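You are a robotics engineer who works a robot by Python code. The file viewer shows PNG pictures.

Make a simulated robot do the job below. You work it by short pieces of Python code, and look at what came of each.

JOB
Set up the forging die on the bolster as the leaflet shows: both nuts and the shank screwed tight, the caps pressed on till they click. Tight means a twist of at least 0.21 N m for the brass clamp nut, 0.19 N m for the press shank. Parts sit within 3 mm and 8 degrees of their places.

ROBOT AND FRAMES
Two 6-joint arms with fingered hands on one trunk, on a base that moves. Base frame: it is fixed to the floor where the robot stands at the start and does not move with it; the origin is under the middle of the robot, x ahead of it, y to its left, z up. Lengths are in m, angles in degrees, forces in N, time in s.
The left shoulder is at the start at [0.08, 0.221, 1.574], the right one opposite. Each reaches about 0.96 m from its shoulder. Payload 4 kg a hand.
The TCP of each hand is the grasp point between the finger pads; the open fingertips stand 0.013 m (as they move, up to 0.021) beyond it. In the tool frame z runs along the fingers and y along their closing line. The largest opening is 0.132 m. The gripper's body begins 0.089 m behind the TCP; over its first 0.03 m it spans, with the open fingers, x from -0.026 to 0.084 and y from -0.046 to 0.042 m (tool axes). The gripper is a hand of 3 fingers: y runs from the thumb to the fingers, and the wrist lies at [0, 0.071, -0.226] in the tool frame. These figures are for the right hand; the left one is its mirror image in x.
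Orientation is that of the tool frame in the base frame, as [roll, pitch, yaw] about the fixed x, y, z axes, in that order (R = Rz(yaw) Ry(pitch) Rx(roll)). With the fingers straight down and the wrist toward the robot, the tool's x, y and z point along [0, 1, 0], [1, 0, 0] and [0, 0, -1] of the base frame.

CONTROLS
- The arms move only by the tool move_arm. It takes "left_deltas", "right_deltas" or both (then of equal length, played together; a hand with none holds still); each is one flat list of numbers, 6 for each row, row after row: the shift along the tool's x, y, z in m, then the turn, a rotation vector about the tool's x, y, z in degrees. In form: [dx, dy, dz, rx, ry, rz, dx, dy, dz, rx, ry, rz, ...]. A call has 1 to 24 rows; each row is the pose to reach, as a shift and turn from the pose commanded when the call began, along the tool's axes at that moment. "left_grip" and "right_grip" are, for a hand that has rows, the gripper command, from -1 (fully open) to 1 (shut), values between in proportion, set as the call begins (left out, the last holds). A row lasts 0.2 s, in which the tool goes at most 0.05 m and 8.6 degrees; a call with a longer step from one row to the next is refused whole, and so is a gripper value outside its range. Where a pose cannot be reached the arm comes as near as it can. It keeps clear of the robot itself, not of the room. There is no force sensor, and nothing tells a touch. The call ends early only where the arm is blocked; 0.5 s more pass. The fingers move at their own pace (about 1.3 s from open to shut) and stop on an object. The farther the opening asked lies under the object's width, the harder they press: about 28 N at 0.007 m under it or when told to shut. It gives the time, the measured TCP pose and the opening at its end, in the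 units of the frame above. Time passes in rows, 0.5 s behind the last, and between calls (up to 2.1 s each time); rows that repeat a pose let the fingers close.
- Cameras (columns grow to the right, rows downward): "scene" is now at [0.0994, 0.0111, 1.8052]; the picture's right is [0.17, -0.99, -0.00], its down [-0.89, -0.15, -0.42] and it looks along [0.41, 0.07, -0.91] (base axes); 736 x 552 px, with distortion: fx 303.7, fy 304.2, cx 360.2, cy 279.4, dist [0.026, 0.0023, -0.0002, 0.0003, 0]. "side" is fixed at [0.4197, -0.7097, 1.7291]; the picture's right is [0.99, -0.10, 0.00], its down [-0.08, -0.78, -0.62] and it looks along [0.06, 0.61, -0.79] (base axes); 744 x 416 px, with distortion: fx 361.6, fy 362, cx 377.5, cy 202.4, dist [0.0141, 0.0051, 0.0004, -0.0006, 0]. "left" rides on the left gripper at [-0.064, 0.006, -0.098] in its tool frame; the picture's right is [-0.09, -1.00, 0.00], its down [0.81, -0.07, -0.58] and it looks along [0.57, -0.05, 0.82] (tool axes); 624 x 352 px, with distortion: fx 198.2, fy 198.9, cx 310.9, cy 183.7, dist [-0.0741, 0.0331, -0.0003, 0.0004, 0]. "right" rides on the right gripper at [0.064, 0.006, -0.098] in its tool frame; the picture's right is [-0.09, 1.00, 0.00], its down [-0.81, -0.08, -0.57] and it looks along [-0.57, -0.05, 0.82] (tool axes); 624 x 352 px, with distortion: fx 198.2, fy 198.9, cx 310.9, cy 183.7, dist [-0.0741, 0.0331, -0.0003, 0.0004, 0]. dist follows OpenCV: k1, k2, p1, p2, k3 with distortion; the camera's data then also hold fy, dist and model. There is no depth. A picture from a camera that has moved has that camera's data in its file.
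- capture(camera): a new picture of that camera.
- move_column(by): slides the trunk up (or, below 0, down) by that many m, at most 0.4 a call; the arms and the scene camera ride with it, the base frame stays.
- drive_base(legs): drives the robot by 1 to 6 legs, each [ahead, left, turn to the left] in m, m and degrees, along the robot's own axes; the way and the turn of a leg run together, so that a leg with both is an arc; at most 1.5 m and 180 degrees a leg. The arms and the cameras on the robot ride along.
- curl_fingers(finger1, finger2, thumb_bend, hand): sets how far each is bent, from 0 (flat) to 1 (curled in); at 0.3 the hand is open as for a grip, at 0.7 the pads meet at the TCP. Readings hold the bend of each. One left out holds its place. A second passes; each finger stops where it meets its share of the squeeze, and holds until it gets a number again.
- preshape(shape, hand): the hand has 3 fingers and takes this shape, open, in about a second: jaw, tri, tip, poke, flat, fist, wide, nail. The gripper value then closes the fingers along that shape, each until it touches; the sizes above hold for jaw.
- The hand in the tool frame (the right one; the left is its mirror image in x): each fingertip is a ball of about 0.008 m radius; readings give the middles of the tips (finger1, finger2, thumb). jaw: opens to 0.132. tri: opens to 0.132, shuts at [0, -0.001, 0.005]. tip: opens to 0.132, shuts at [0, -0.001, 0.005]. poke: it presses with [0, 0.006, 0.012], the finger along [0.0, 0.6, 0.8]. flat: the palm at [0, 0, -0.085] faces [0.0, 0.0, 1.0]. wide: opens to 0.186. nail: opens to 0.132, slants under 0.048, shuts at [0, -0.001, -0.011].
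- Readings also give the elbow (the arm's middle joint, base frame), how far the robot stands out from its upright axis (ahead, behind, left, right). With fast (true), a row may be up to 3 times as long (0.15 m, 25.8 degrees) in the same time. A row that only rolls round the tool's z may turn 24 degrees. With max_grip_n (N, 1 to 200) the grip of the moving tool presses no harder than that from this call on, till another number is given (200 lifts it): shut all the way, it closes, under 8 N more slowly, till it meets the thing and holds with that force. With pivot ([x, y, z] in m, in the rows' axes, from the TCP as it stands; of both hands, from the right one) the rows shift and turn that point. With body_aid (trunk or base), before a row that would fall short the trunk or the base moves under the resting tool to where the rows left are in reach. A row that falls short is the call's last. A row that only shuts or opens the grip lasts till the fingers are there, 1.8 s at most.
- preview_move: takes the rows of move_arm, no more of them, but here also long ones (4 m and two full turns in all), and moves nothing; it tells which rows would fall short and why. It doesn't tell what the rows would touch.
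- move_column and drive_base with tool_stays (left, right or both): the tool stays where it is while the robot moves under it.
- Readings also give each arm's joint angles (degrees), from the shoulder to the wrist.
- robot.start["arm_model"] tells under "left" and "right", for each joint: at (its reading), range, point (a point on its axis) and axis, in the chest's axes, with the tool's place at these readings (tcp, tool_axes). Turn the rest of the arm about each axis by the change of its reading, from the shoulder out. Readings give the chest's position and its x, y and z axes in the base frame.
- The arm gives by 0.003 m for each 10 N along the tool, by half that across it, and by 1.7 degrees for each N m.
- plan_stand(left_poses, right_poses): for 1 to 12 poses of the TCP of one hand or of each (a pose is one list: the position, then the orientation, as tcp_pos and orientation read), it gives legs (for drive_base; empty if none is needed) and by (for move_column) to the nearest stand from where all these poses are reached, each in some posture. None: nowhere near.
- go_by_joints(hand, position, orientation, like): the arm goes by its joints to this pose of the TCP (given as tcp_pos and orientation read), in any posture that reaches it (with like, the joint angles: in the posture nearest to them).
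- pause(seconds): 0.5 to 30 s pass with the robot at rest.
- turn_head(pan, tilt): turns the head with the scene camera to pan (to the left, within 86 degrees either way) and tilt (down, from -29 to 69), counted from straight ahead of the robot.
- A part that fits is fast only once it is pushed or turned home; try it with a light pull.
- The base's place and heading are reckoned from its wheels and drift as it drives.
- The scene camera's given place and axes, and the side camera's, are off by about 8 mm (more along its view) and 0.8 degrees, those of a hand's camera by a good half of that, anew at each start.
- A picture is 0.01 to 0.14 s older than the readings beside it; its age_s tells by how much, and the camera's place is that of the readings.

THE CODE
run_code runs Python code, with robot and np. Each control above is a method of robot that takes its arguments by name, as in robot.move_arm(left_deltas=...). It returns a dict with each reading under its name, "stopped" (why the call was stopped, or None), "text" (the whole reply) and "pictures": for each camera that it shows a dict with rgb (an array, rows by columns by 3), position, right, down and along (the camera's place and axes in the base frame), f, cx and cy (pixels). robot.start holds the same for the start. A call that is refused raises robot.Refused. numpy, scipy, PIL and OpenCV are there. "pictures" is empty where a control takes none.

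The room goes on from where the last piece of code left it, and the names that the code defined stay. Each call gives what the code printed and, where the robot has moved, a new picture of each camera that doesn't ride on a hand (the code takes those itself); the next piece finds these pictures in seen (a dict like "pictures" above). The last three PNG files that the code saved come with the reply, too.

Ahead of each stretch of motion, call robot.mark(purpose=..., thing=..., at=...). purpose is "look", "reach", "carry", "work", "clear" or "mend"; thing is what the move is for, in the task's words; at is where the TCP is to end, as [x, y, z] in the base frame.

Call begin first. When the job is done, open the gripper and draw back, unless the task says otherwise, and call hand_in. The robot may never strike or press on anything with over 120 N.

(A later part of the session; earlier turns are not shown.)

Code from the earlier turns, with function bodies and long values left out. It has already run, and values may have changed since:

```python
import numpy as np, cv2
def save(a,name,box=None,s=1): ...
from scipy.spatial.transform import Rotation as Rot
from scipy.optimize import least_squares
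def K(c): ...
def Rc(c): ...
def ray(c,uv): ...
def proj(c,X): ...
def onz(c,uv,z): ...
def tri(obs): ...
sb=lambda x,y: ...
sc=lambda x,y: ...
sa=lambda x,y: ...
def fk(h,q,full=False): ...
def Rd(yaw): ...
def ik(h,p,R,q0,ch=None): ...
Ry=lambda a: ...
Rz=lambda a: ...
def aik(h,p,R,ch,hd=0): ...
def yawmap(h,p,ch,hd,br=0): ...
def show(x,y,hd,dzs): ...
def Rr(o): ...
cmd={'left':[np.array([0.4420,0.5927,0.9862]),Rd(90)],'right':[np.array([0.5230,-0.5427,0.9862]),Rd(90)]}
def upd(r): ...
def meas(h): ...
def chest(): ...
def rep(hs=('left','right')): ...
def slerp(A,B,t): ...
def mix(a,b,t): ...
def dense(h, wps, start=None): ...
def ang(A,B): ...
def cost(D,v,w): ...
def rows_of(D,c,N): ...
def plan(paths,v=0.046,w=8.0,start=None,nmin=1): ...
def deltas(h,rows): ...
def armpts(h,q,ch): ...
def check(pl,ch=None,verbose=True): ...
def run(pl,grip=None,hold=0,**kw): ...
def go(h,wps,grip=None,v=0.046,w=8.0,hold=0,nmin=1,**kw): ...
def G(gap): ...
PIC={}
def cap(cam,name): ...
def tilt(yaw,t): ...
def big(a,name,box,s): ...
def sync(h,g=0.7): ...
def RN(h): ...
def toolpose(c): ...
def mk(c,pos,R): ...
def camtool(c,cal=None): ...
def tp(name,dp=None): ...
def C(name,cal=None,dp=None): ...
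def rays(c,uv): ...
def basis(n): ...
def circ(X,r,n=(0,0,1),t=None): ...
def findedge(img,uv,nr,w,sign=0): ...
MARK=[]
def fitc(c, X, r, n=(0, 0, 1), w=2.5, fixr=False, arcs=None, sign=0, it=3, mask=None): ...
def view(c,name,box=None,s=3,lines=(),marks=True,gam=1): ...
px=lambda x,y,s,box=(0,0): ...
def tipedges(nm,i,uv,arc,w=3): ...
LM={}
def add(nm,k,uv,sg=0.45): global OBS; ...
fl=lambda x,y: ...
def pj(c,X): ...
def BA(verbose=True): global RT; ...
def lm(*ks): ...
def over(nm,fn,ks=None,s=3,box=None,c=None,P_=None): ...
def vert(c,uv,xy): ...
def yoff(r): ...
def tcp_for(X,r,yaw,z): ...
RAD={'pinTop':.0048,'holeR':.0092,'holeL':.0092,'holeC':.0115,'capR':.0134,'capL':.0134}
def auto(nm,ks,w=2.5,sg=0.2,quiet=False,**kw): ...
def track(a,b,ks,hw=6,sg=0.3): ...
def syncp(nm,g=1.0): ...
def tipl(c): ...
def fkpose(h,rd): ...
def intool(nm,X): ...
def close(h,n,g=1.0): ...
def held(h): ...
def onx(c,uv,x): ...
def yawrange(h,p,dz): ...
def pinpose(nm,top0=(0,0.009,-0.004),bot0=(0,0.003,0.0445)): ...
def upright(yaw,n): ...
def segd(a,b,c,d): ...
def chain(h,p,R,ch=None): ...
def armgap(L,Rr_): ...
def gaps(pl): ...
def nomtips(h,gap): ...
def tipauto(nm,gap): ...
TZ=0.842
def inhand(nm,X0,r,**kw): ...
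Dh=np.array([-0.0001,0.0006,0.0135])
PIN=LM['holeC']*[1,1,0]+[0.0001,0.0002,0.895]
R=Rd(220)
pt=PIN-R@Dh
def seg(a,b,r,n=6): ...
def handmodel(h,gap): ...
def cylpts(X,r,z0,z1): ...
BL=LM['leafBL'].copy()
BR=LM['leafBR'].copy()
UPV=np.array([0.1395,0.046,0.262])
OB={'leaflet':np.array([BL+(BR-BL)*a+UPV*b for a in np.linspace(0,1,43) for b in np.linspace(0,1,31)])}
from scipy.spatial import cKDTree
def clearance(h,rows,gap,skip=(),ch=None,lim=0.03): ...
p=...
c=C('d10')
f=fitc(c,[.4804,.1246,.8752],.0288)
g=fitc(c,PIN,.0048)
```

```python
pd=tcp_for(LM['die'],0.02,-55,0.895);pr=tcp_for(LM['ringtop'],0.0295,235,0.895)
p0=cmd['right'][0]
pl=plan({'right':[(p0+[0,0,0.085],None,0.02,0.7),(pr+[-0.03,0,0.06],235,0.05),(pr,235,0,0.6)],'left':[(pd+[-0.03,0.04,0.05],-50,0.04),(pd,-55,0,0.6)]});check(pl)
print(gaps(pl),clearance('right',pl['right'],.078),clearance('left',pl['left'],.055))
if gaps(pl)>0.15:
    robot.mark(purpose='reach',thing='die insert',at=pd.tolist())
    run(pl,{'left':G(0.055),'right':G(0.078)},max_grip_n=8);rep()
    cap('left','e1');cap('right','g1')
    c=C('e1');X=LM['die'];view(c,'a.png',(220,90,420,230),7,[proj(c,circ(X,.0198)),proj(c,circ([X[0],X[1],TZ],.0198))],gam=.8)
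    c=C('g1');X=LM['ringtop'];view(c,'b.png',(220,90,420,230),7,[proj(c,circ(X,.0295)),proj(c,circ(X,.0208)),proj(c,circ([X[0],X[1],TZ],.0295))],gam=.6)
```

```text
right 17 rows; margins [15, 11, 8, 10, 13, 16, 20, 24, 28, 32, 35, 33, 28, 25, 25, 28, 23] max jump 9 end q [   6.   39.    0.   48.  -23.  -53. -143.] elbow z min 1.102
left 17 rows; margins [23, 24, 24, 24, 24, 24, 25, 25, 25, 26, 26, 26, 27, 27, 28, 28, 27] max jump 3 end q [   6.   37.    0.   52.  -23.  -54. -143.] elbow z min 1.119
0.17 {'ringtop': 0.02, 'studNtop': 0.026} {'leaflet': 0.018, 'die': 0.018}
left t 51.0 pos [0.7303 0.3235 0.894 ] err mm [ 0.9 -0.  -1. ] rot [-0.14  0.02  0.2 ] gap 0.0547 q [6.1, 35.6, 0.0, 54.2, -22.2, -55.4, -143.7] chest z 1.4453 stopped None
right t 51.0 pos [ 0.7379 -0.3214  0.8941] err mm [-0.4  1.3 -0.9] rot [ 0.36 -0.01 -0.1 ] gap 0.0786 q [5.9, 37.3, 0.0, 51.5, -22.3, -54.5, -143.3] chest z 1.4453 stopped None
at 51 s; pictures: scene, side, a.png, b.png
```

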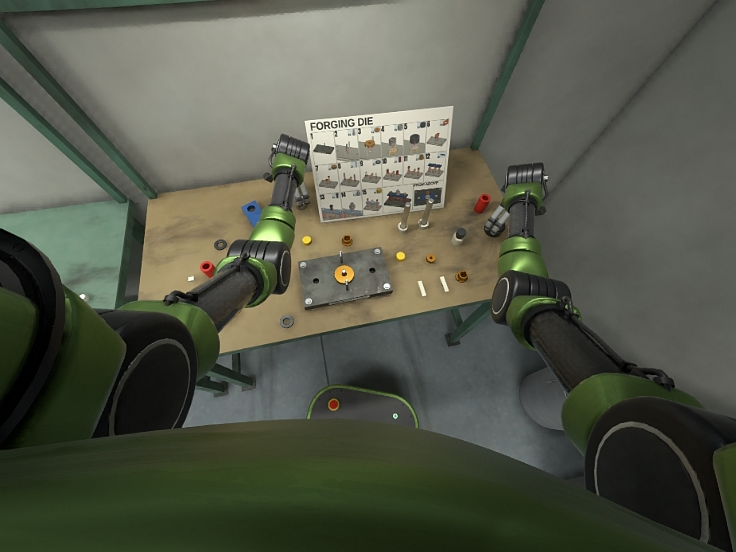

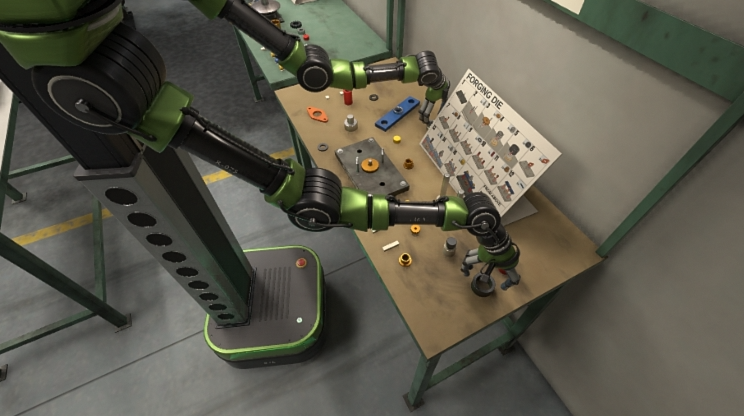

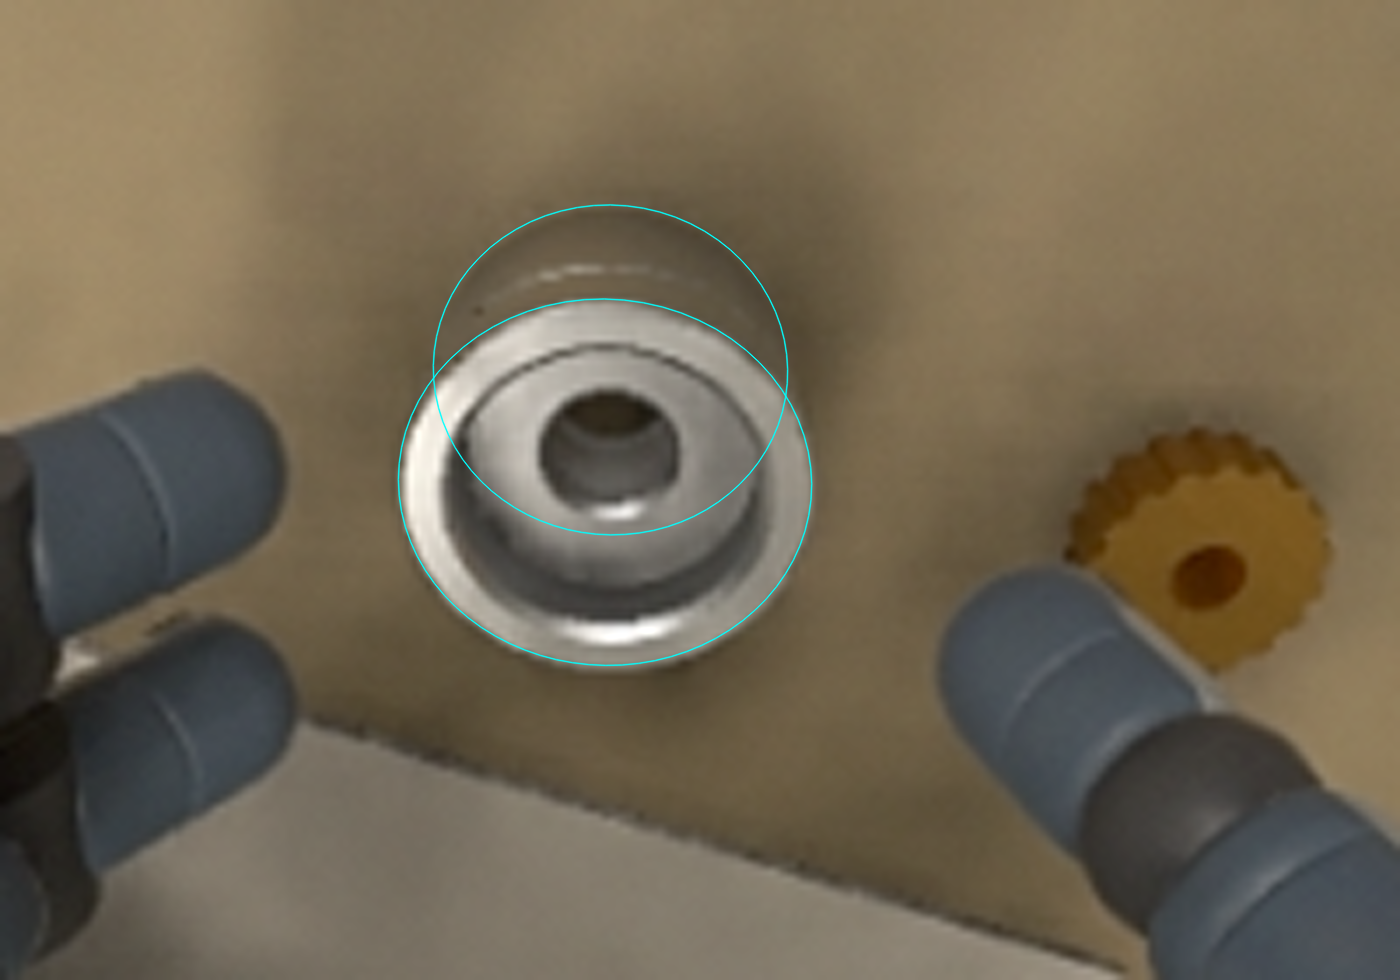

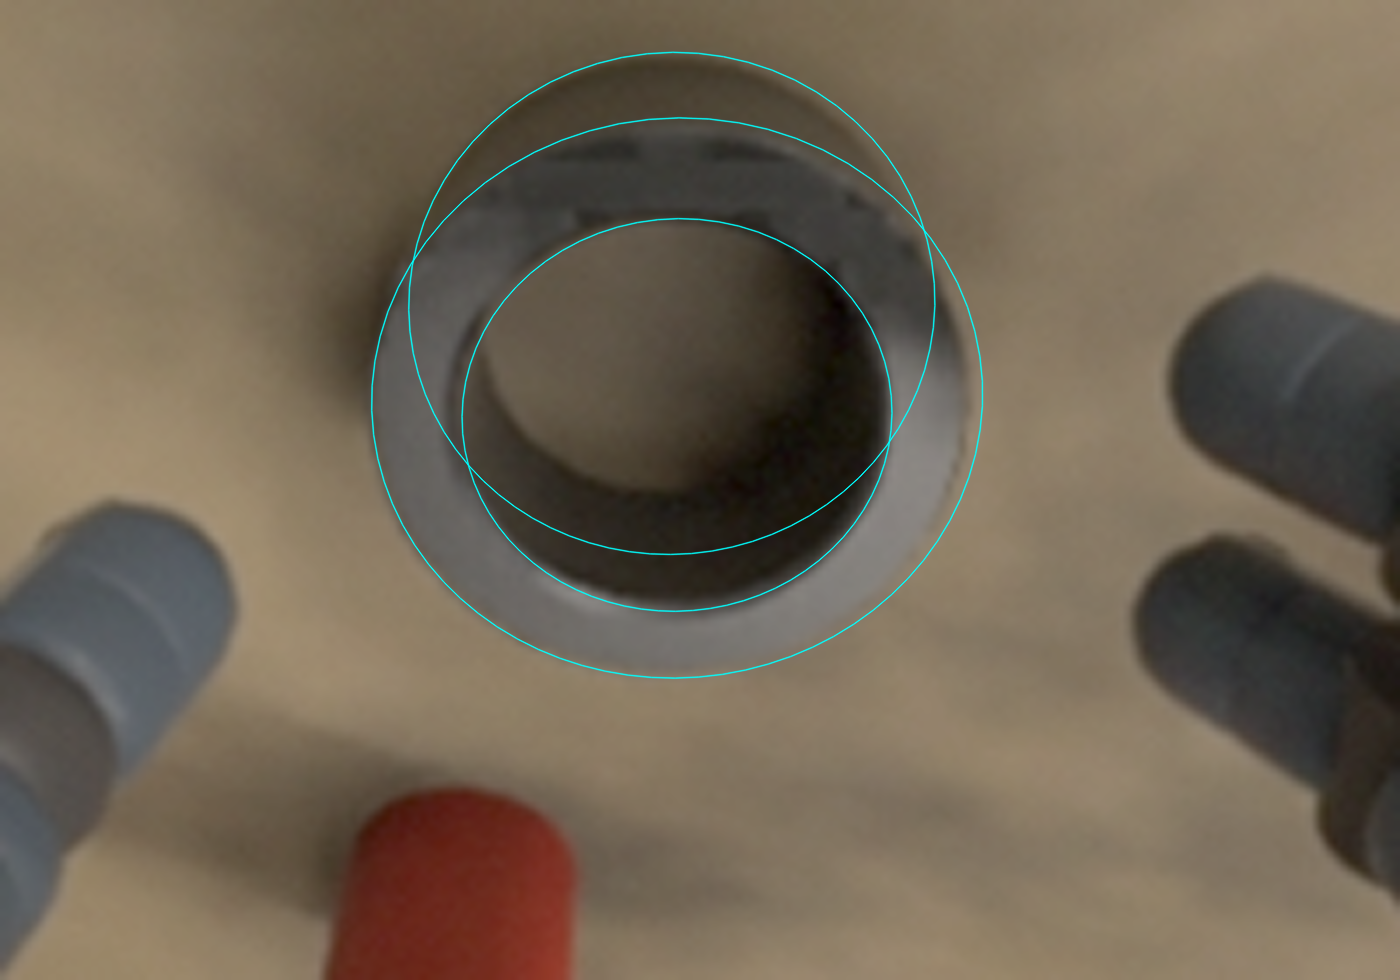

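```python
RAD.update(die=.0198,ringtop=.029)
auto('e1',['die']);auto('g1',['ringtop'],arcs=[(330,210)]);auto('r3',['ringtop'],arcs=[(330,210)],sg=.3)
add('e1','nutL',px(1209,578,7,(220,90)),.3);MARK.clear()
BA(False);lm('die','ringtop','nutL')
c=C('e1');X=LM['die']
print('die out',fitc(c,X,.0198));print('cavity',fitc(c,X,.0152));f=fitc(c,X-[0,0,.009],.007);print('bore',f,f['X']-X)
c=C('g1');X=LM['ringtop'];print('ring out',fitc(c,X,.029,arcs=[(330,210)]),'in',fitc(c,X,.021));print('ring bottom in',fitc(c,[X[0],X[1],TZ],.021,arcs=[(40,170)],w=3))
MARK.clear()
syncp('e1');syncp('g1')
pd=tcp_for(LM['die'],0.02,-55,0.8605);pr=tcp_for(LM['ringtop'],0.029,235,0.8615)
pl=plan({'left':[(pd,-55)],'right':[(pr,235)]},v=0.014);check(pl);print(clearance('left',pl['left'],.055),clearance('right',pl['right'],.075))
robot.mark(purpose='reach',thing='die insert and shrink ring',at=pd.tolist())
run(pl);rep()
cap('left','e2');cap('right','g2')
fd=fitc(C('e2'),LM['die'],.0198,w=3);fr=fitc(C('g2'),LM['ringtop'],.029,arcs=[(330,210)],w=3);print(intool('e2',fd['X']),fd['r'],intool('g2',fr['X']),fr['r'],yoff(.02),yoff(.029));MARK.clear()
run({h:[tuple(cmd[h])] for h in cmd},{'left':1,'right':1},max_grip_n=10);rep();print(held('left'),held('right'))
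cap('left','e3');cap('right','g3')
view(C('e3'),'a.png',(220,110,420,260),7,tipl(PIC['e3']),gam=.8);view(C('g3'),'b.png',(220,110,420,260),7,tipl(PIC['g3']),gam=.6)
```

```text
e1 die d mm [ 0.6 -0.3] r 19.6 med 0.14 n 72
g1 ringtop d mm [ 1.2 -0.3] r 28.48 med 0.19 n 49
r3 ringtop d mm [ 1.1 -1. ] r 29.34 med 0.07 n 50
die [0.7288 0.3228 0.8686] [0.5 0.4 0.6]
ringtop [ 0.7382 -0.3226  0.868 ] [0.5 0.5 0.8]
nutL [0.7911 0.3537 0.8546] [0.7 0.5 0.6]
die out {'X': array([0.7288, 0.3228, 0.8686]), 'r': np.float64(0.01961639920570119), 'uv': array([306.3593, 161.3729]), 'med': 0.13421392417036282, 'n': 72}
cavity {'X': array([0.7279, 0.3236, 0.8686]), 'r': np.float64(0.015277233140894297), 'uv': array([306.082 , 159.8371]), 'med': 0.2567060572115997, 'n': 63}
bore {'X': array([0.7284, 0.3232, 0.8596]), 'r': np.float64(0.0072729658017648335), 'uv': array([306.5527, 154.5693]), 'med': 0.08982002684144537, 'n': 72} [-0.0003  0.0003 -0.009 ]
ring out {'X': array([ 0.7382, -0.3226,  0.868 ]), 'r': np.float64(0.028431081720409476), 'uv': array([314.4872, 151.9085]), 'med': 0.19287747253144988, 'n': 49} in {'X': array([ 0.7369, -0.3223,  0.868 ]), 'r': np.float64(0.020848893290862088), 'uv': array([316.2066, 151.0569]), 'med': 0.3364615222810774, 'n': 64}
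ring bottom in {'X': array([ 0.7381, -0.3227,  0.842 ]), 'r': np.float64(0.02012232290603608), 'uv': array([314.0692, 136.9392]), 'med': 0.12029800986460794, 'n': 19}
left 4 rows; margins [26, 23, 20, 19] max jump 3 end q [   6.   38.    0.   44.  -25.  -48. -140.] elbow z min 1.167
right 4 rows; margins [23, 20, 16, 14] max jump 4 end q [   6.   40.    0.   39.  -26.  -46. -138.] elbow z min 1.175
{'leaflet': 0.014, 'die': 0.007, 'nutL': 0.009} {'ringtop': 0.008}
left t 52.2 pos [0.7298 0.3237 0.8602] err mm [-0.1  0.1 -0.3] rot [-0.03  0.22 -0.3 ] gap 0.0547 q [6.2, 37.2, 0.0, 45.9, -23.8, -49.1, -141.2] chest z 1.4453 stopped None
right t 52.2 pos [ 0.7392 -0.324   0.8621] err mm [ 0.2 -0.8  0.6] rot [-0.22  0.03  0.  ] gap 0.0786 q [5.9, 39.7, 0.0, 41.4, -25.3, -47.5, -139.3] chest z 1.4453 stopped None
[-0.0005  0.0018 -0.0083] 0.01940400823793544 [ 0.0001  0.0019 -0.006 ] 0.029118144265654965 0.0013747277257082483 0.0010172227606710005
left t 54.2 pos [0.7298 0.3238 0.86  ] err mm [-0.1  0.2 -0.5] rot [-0.11  0.16 -0.3 ] gap 0.0337 q [6.2, 37.2, 0.0, 45.8, -23.8, -49.0, -141.1] chest z 1.4453 stopped None
right t 54.2 pos [ 0.74   -0.3238  0.8595] err mm [ 1.  -0.6 -2. ] rot [-0.08  0.06  0.  ] gap 0.0501 q [5.9, 39.8, 0.0, 41.1, -25.3, -47.4, -139.2] chest z 1.4453 stopped None
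[0.0003 0.0023 0.0171] [0.0025 0.0018 0.0264]
at 54 s; pictures: scene, side, a.png, b.png
```

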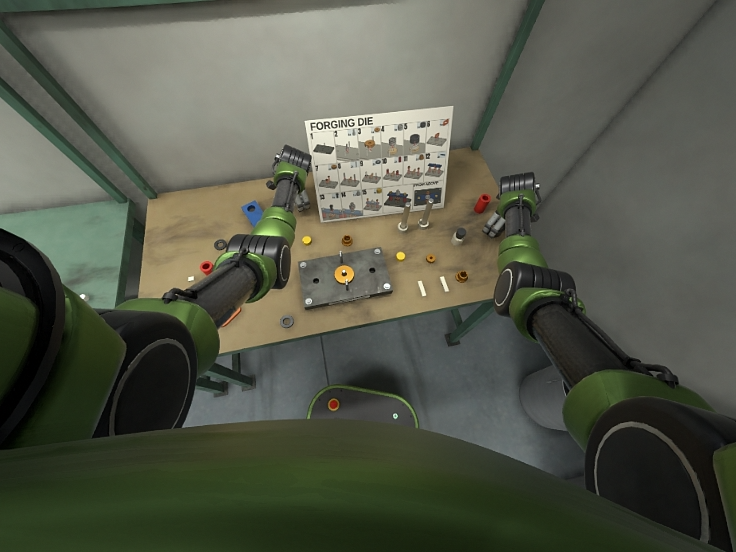

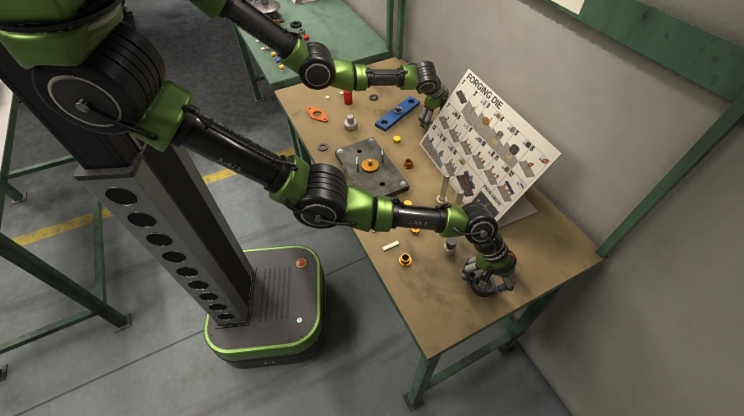

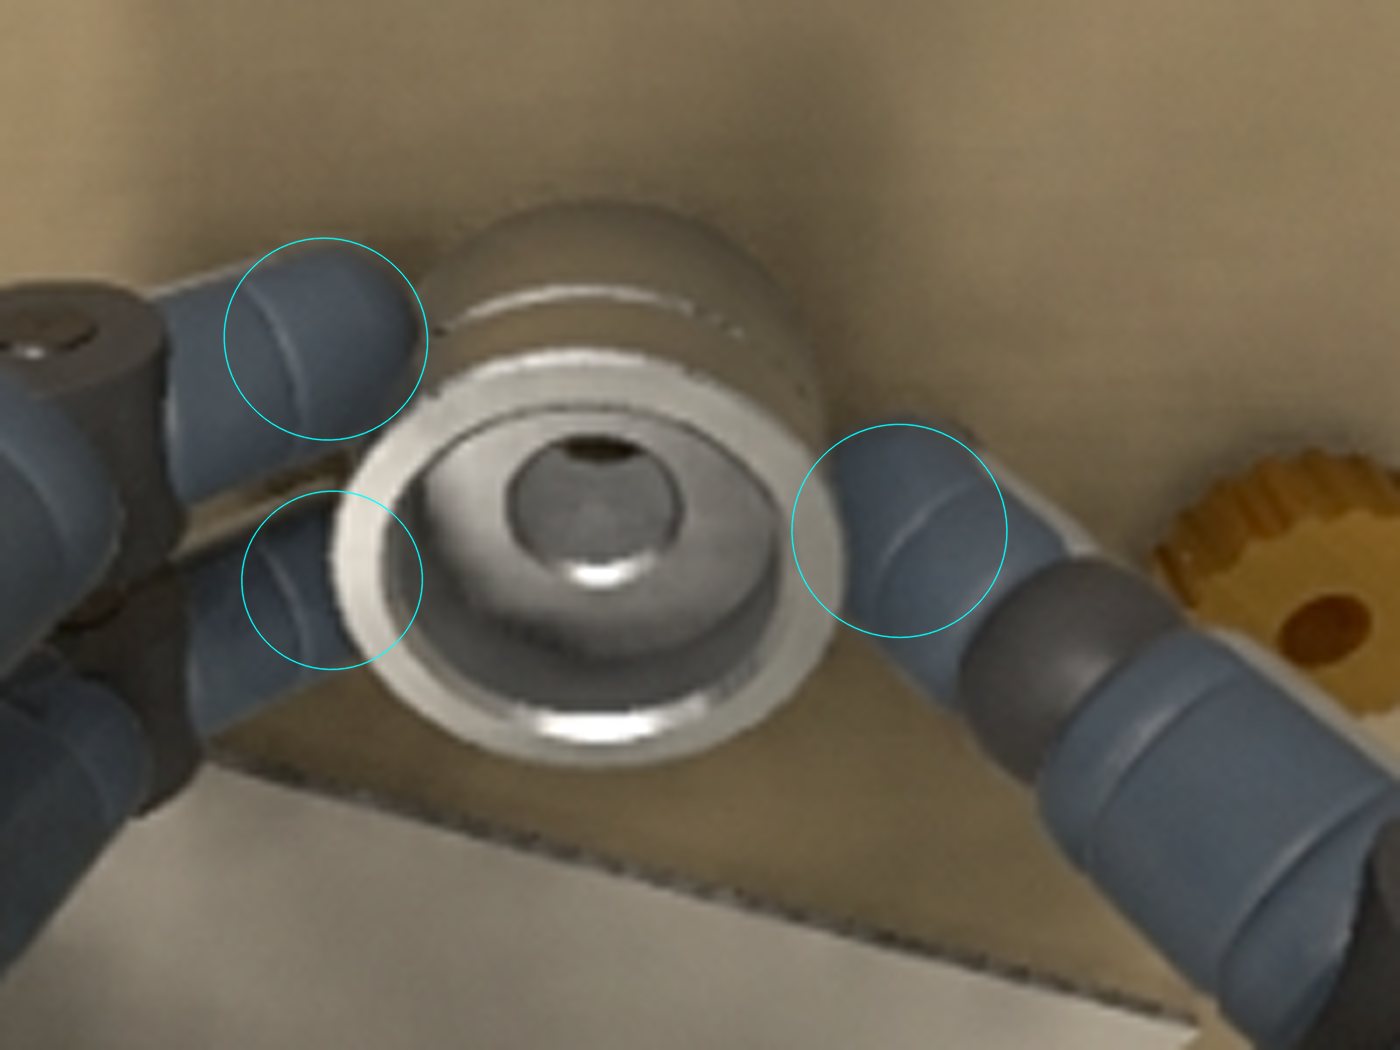

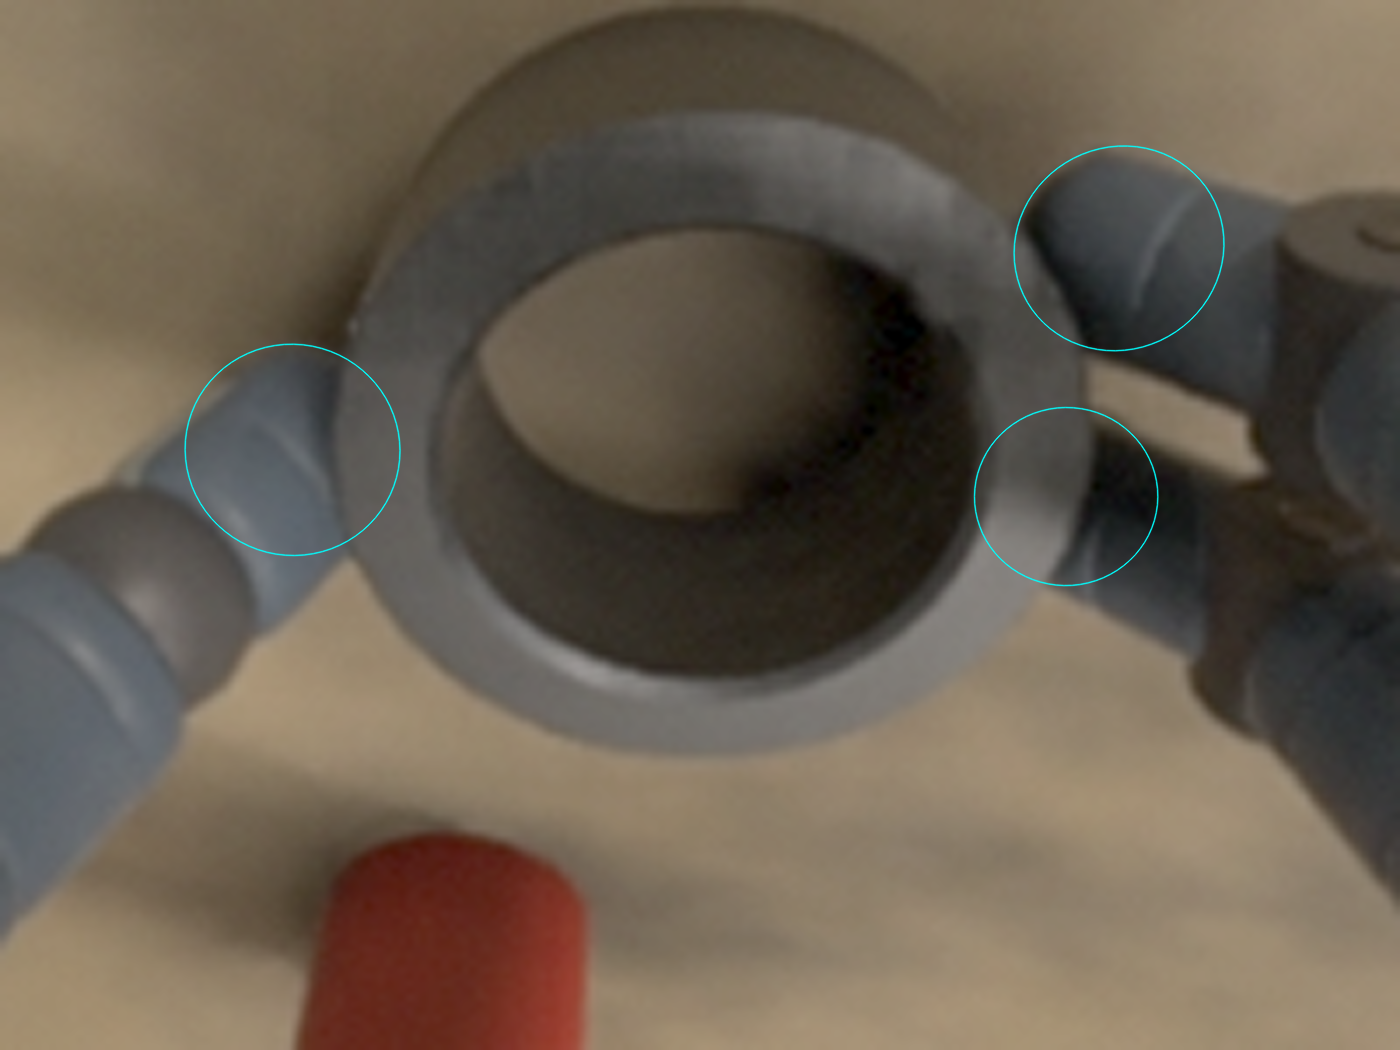

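```python
f=inhand('e3',[0,0.002,-0.0085],.0196,w=3);print(f);MARK.clear()
Dd=f['X']+[0,0,0.0267];yw=-17
PIN=np.array([0.4802,0.1248,0.895])
pe=PIN+[0,0,0.007]-Rd(yw)@Dd;p0=cmd['left'][0]
pl=plan({'left':[(p0+[-0.005,0.003,0.06],None,0.03,0.6),(pe*[1,1,0]+[0.02,0.02,0.97],-27,0.02),(pe+[0,0,0.02],-19,0.008,0.5),(pe,yw,0,0.35)]},v=0.042);check(pl);print(gaps(pl),clearance('left',pl['left'],.036,['die']))
OB['die']=cylpts(PIN,.02,.875,.902)
robot.mark(purpose='carry',thing='die insert',at=pe.tolist())
run(pl);rep()
cap('left','e4');c=C('e4');f4=inhand('e4',f['X'],.0196,w=3);print(f4)
view(c,'a.png',None,3,[proj(c,circ(LM[k],RAD[k])) for k in('holeL','holeR','studNtop','studFtop')]+[proj(c,circ(PIN,.0048))],gam=.7)
```

```text
{'X': array([-0.0003,  0.002 , -0.0085]), 'r': np.float64(0.019471167203464267), 'uv': array([303.7966, 192.926 ]), 'med': 0.16509933682270156, 'n': 72}
left 14 rows; margins [23, 28, 28, 32, 36, 35, 29, 23, 17, 11, 8, 7, 7, 8] max jump 10 end q [ -23.    6.    0.  102.  -42. -107.  -97.] elbow z min 1.076
0.318 {'leaflet': 0.016, 'nutL': 0.022, 'studNtop': 0.011, 'studFtop': 0.02}
left t 57.6 pos [0.4794 0.1274 0.9213] err mm [-1.7  0.8  1.1] rot [ 0.12  0.38 -0.  ] gap 0.0316 q [-23.1, 5.5, 0.0, 103.1, -42.3, -108.2, -97.9] chest z 1.4441 stopped None
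right t 57.6 pos [ 0.74   -0.3242  0.8595] err mm [ 1. -1. -2.] rot [-0.14 -0.02  0.  ] gap 0.0501 q [5.9, 40.0, 0.0, 40.7, -25.4, -47.2, -139.0] chest z 1.4441 stopped None
{'X': array([-0.001 ,  0.0017, -0.0085]), 'r': np.float64(0.019453212470525214), 'uv': array([304.4748, 191.9652]), 'med': 0.2707669875077907, 'n': 72}
at 58 s; pictures: scene, side, a.png
```

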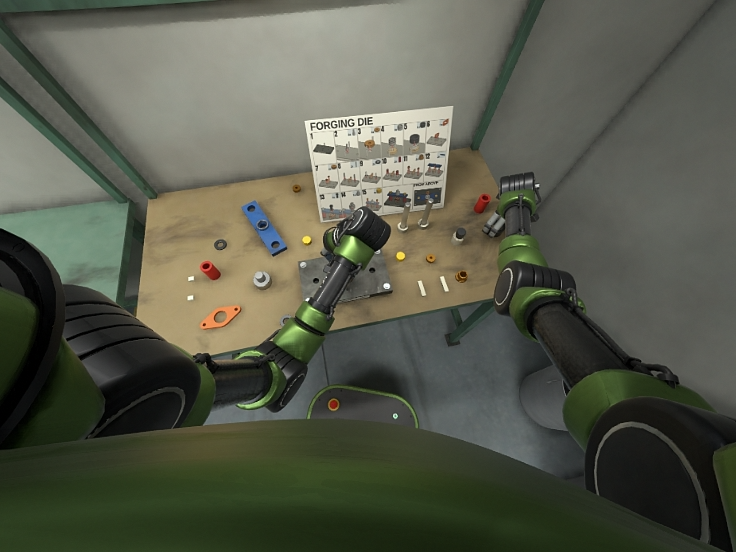

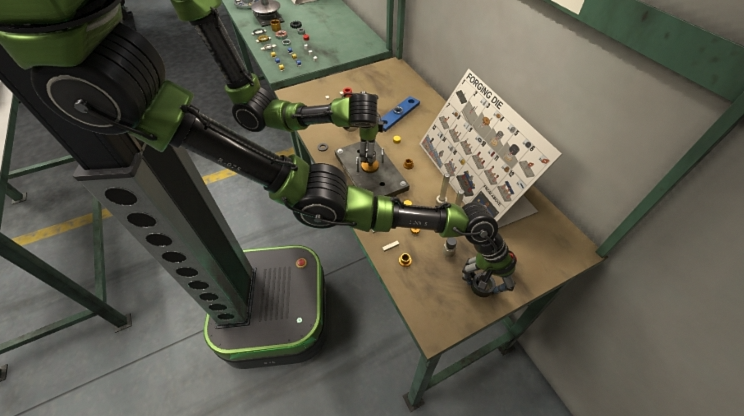

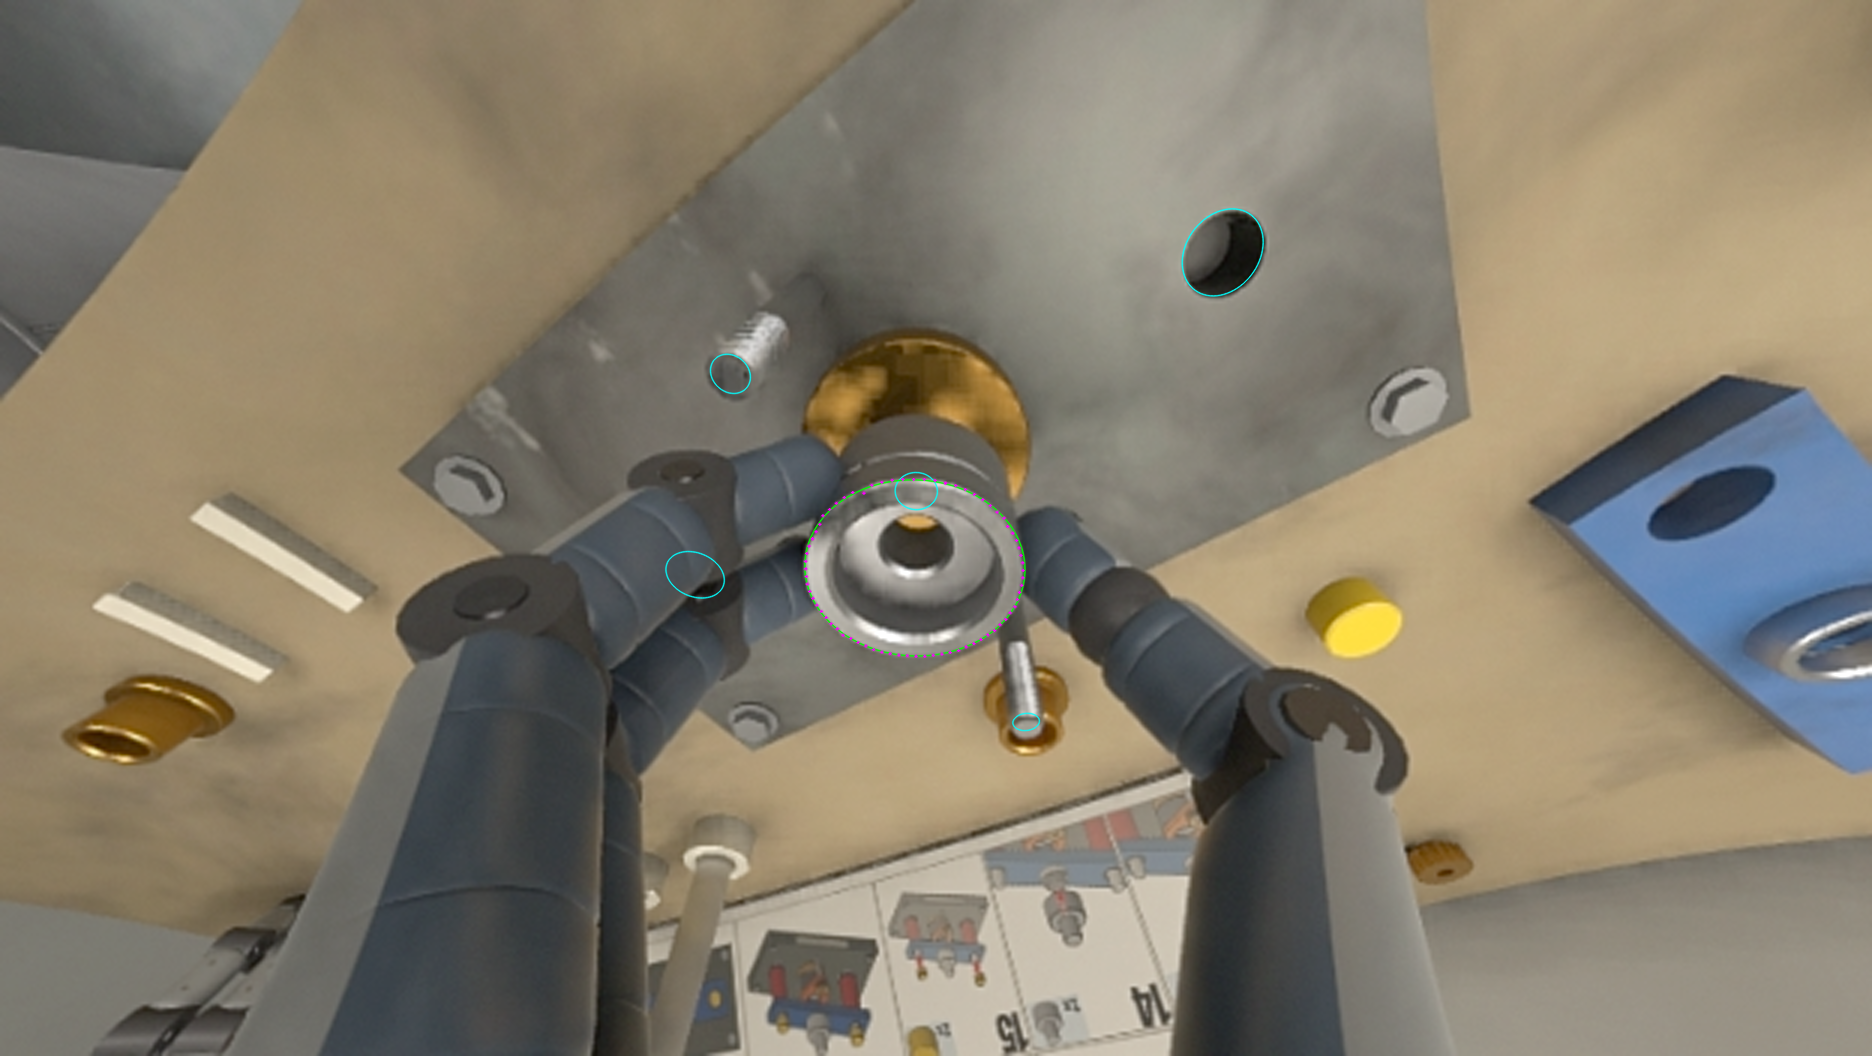

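```python
def getedges(c,X,r,n,w,arcs=None,sign=0):
    t=np.linspace(0,2*np.pi,72,endpoint=False);uv=proj(c,circ(X,r,n,t));tg=proj(c,circ(X,r,n,t+.01))-uv;c0=proj(c,X)[0]
    nr=np.c_[tg[:,1],-tg[:,0]];nr/=np.linalg.norm(nr,axis=1)[:,None];nr*=np.sign(((uv-c0)*nr).sum(1))[:,None]
    e,ok,st=findedge(c['rgb'],uv,nr,w,sign)
    if arcs:
        an=np.degrees(np.arctan2(*(uv-c0).T[::-1]));ok&=np.any([((an-f)%360)<=((g-f)%360) for f,g in arcs],0)
    return e[ok],t[ok],nr[ok]
def fitrigid(c,X0,n0,circles,sp=(.002,.002,.001),st=.05,w=2.5,quiet=False):
    # circles: (offset along n, radius, arcs)
    X0=np.array(X0,float);n0=np.array(n0,float)/np.linalg.norm(n0);a,b,_=basis(n0);x=np.zeros(5)
    def un(x): n=n0+a*x[3]+b*x[4];return X0+x[:3],n/np.linalg.norm(n)
    for it in range(4):
        X,n=un(x);E=[getedges(c,X+n*s,r,n,w if it==0 else 1.5,ar) for s,r,ar in circles]
        def f(x):
            X,n=un(x);return np.concatenate([((pj(c,circ(X+n*s,r,n,t))-e)*nr).sum(1) for (s,r,ar),(e,t,nr) in zip(circles,E)])
        g=lambda x:np.r_[np.sign(f(x))*np.sqrt(np.log1p((f(x)/.35)**2))*.45,x[:3]/sp,x[3:]/st]
        x=least_squares(g,x,x_scale=[1e-3]*3+[.02]*2).x
    X,n=un(x)
    for (s,r,ar),(e,t,nr) in zip(circles,E): MARK.append((proj(c,circ(X+n*s,r,n)),e))
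    if not quiet: print('rigid X',X,'lean',np.degrees(n[:2]).round(1),'med',round(float(np.median(np.abs(f(x)))),2))
    return X,n
def radii(nm,X,circles):
    c=C(nm);X=fitc(c,X,circles[0][1],arcs=circles[0][2],w=3)['X'];out=[]
    for s,r,ar in circles:
        for w in(3,1.5):
            e,t,nr=getedges(c,X-[0,0,s],r,(0,0,1),w,ar);d=rays(c,e);q=c['position']+d*((X[2]-s-c['position'][2])/d[:,2])[:,None];r=float(np.median(np.hypot(*(q-X)[:,:2].T)))
        out.append((s,r,ar))
    MARK.clear();print([(s,round(r,5)) for s,r,a in out]);return out
def locate(nm,circs,pts=()):
    auto(nm,circs)
    for k,uv,sg in pts: add(nm,k,px(*uv,3),sg)
    MARK.clear();BA(False);print('tp-cmd mm',((tp(nm)[0]-PIC[nm]['cmd'][0])*1e3).round(1),np.degrees(Rot.from_matrix(tp(nm)[1]@PIC[nm]['cmd'][1].T).as_rotvec()).round(2))
DIE=radii('e2',LM['die'],[(0,.0195,None),(.009,.0073,None),(.0266,.0195,[(215,325)])])
locate('e4',['holeL','capL'],[('studNtop',(732,377),.6),('studFtop',(1026,727),.5),('cFL',(1470,416),.5),('cFR',(753,750),.6),('cNR',(399,469),.6),('nutL',(1445,872),.6),('g4',(874,882),.6),('bushR',(112,745),.8)])
X,n=fitrigid(camtool(PIC['e4']),f4['X'],(0,0,1),DIE)
p,R=tp('e4');c=C('e4');g=fitc(c,[.4804,.1248,.8752],.029,arcs=[(185,355)])
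print('die bottom',p+R@(X+n*.0266),'axis',R@n,'disc',g['X'],g['r'],'holeC',LM['holeC'])
view(c,'a.png',(250,100,365,230),9,gam=.7)
```

```text
[(0, 0.01941), (0.009, 0.00734), (0.0266, 0.01997)]
e4 holeL d mm [0.5 0.4] r 9.3 med 0.06 n 72
e4 capL d mm [1.6 1.1] r 13.66 med 0.19 n 72
tp-cmd mm [-1.8  0.5  0.5] [ 0.15  0.38 -0.03]
rigid X [-0.0007  0.0019 -0.0078] lean [ 1.1 -0.6] med 0.18
die bottom [0.4786 0.1257 0.9019] axis [ 0.0152  0.0071 -0.9999] disc [0.4805 0.1237 0.8752] 0.028922719822585395 holeC [0.4804 0.1243 0.8653]
at 58 s; pictures: a.png
```

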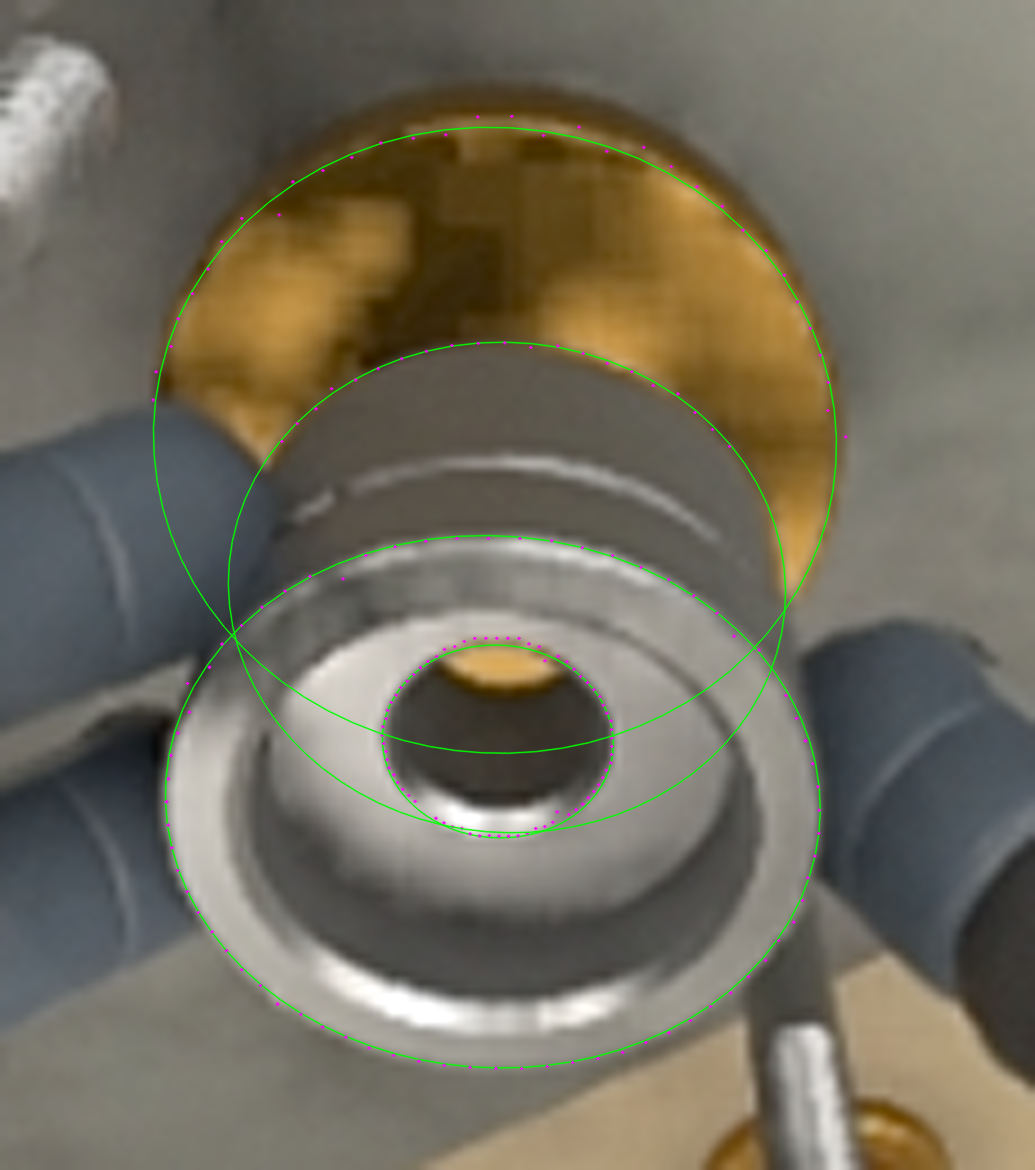

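```python
def setdown(h,nm,Xb,target,zs,R=None,v=0.007,**kw):
    # Xb: the part's reference point in the tool frame; zs: heights of that point (first: where it is centred)
    syncp(nm);R=cmd[h][1] if R is None else R
    w=[(np.array([target[0],target[1],z])-R@Xb,R,0,0.5 if i==0 else (0.7 if i==1 else 1)) for i,z in enumerate(zs)]
    return go(h,w,v=v,**kw)
PIN=np.array([0.4803,0.1243,0.895]);Xb=X+n*.0266
robot.mark(purpose='carry',thing='die insert',at=[0.481,0.126,0.894])
setdown('left','e4',Xb,PIN,[0.8985,0.890,0.8753],upright(-17,n*[.6,.6,1]))
cap('left','e5');X5,n5=fitrigid(camtool(PIC['e5']),X,n,DIE);c=C('e5');p,R=tp('e5');print(p+R@(X5+n5*.0266),R@n5)
view(c,'a.png',(240,100,375,240),8,[proj(c,circ(PIN,.0048))],gam=.7)
```

```text
left t 59.2 pos [0.4819 0.1257 0.8969] err mm [ 0.7 -0.1  2.8] rot [-0.07 -0.47  0.  ] gap 0.0316 q [-22.9, 5.2, 0.0, 99.5, -41.1, -105.0, -95.1] chest z 1.4433 stopped None
rigid X [-0.0008  0.0019 -0.0083] lean [ 1.6 -0.6] med 0.17
[0.4814 0.124  0.8795] [ 0.0259 -0.0028 -0.9997]
at 59 s; pictures: scene, side, a.png
```

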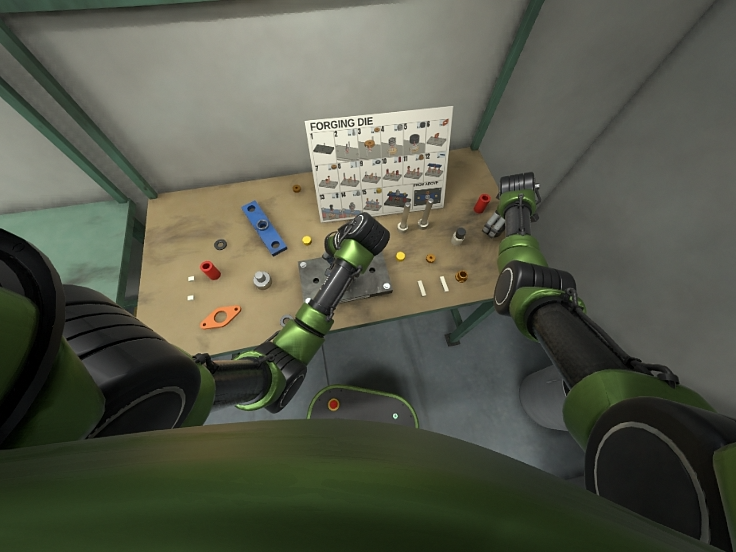

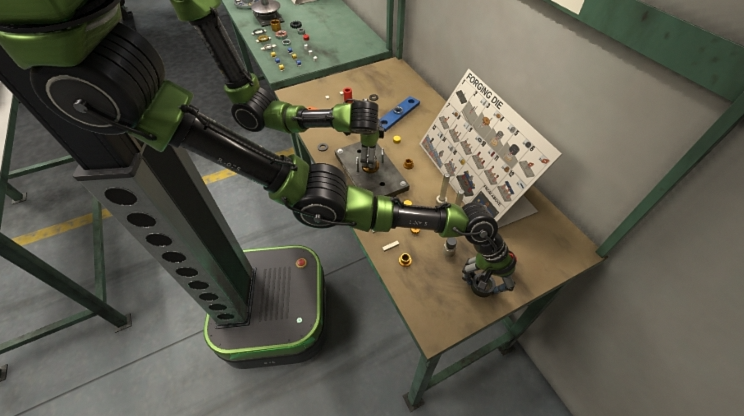

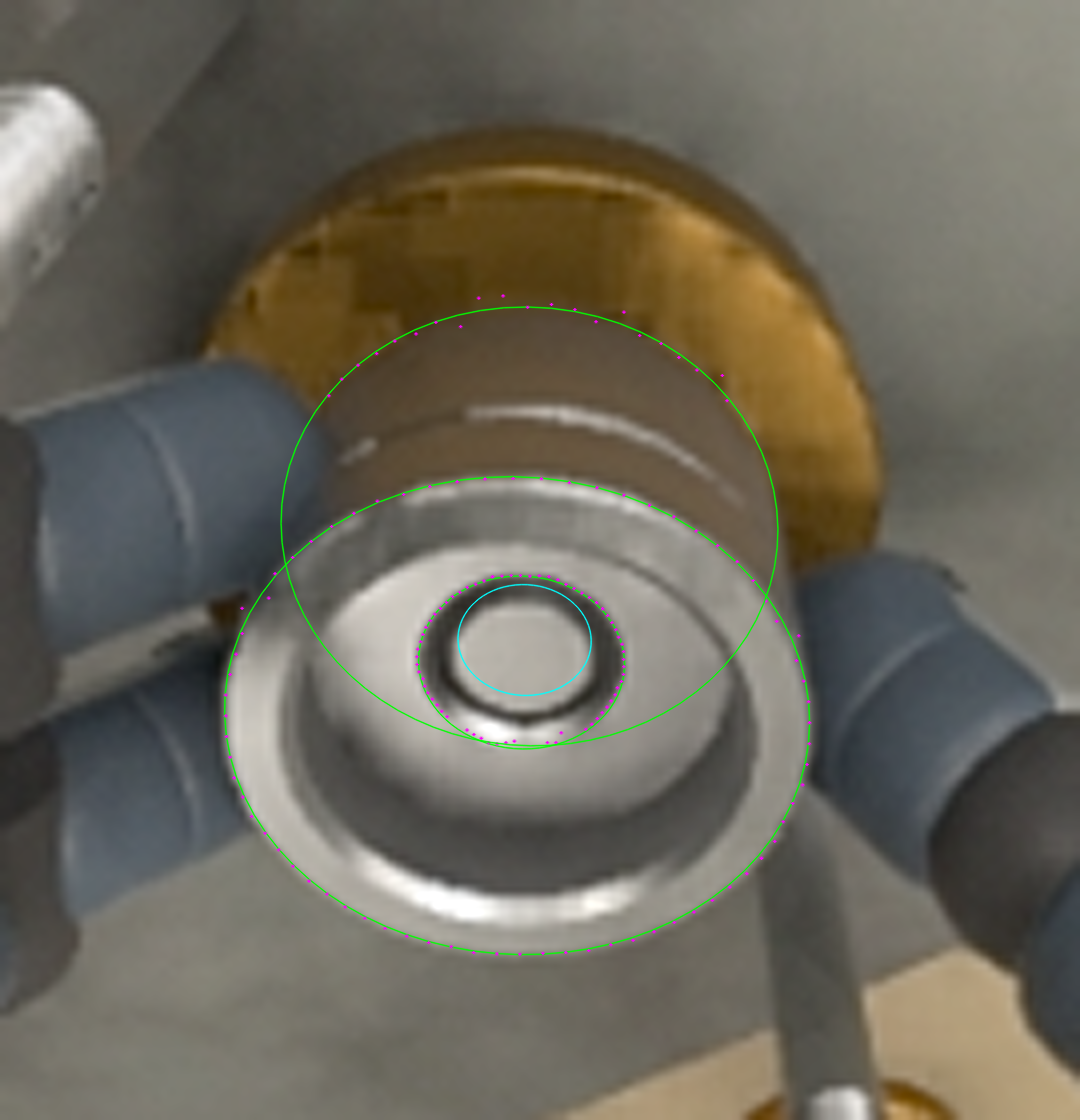

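```python
cap('left','e6');c=C('e6');print(toolpose(PIC['e5'])[0],toolpose(PIC['e6'])[0],cmd['left'][0])
view(c,'a.png',None,3,[proj(c,circ(LM[k],RAD[k])) for k in('holeL','holeR','studNtop','studFtop')],gam=.7)
view(C('d10'),'b.png',None,3,[proj(C('d10'),circ(LM[k],RAD[k])) for k in('holeL','holeR','studNtop','studFtop')],gam=.7)
save(seen['side']['rgb'],'c.png',(335,125,405,195),14)
```

```text
[0.482  0.1256 0.8977] [0.482  0.1256 0.8977] [0.4812 0.1258 0.8941]
at 59 s; pictures: a.png, b.png, c.png
```

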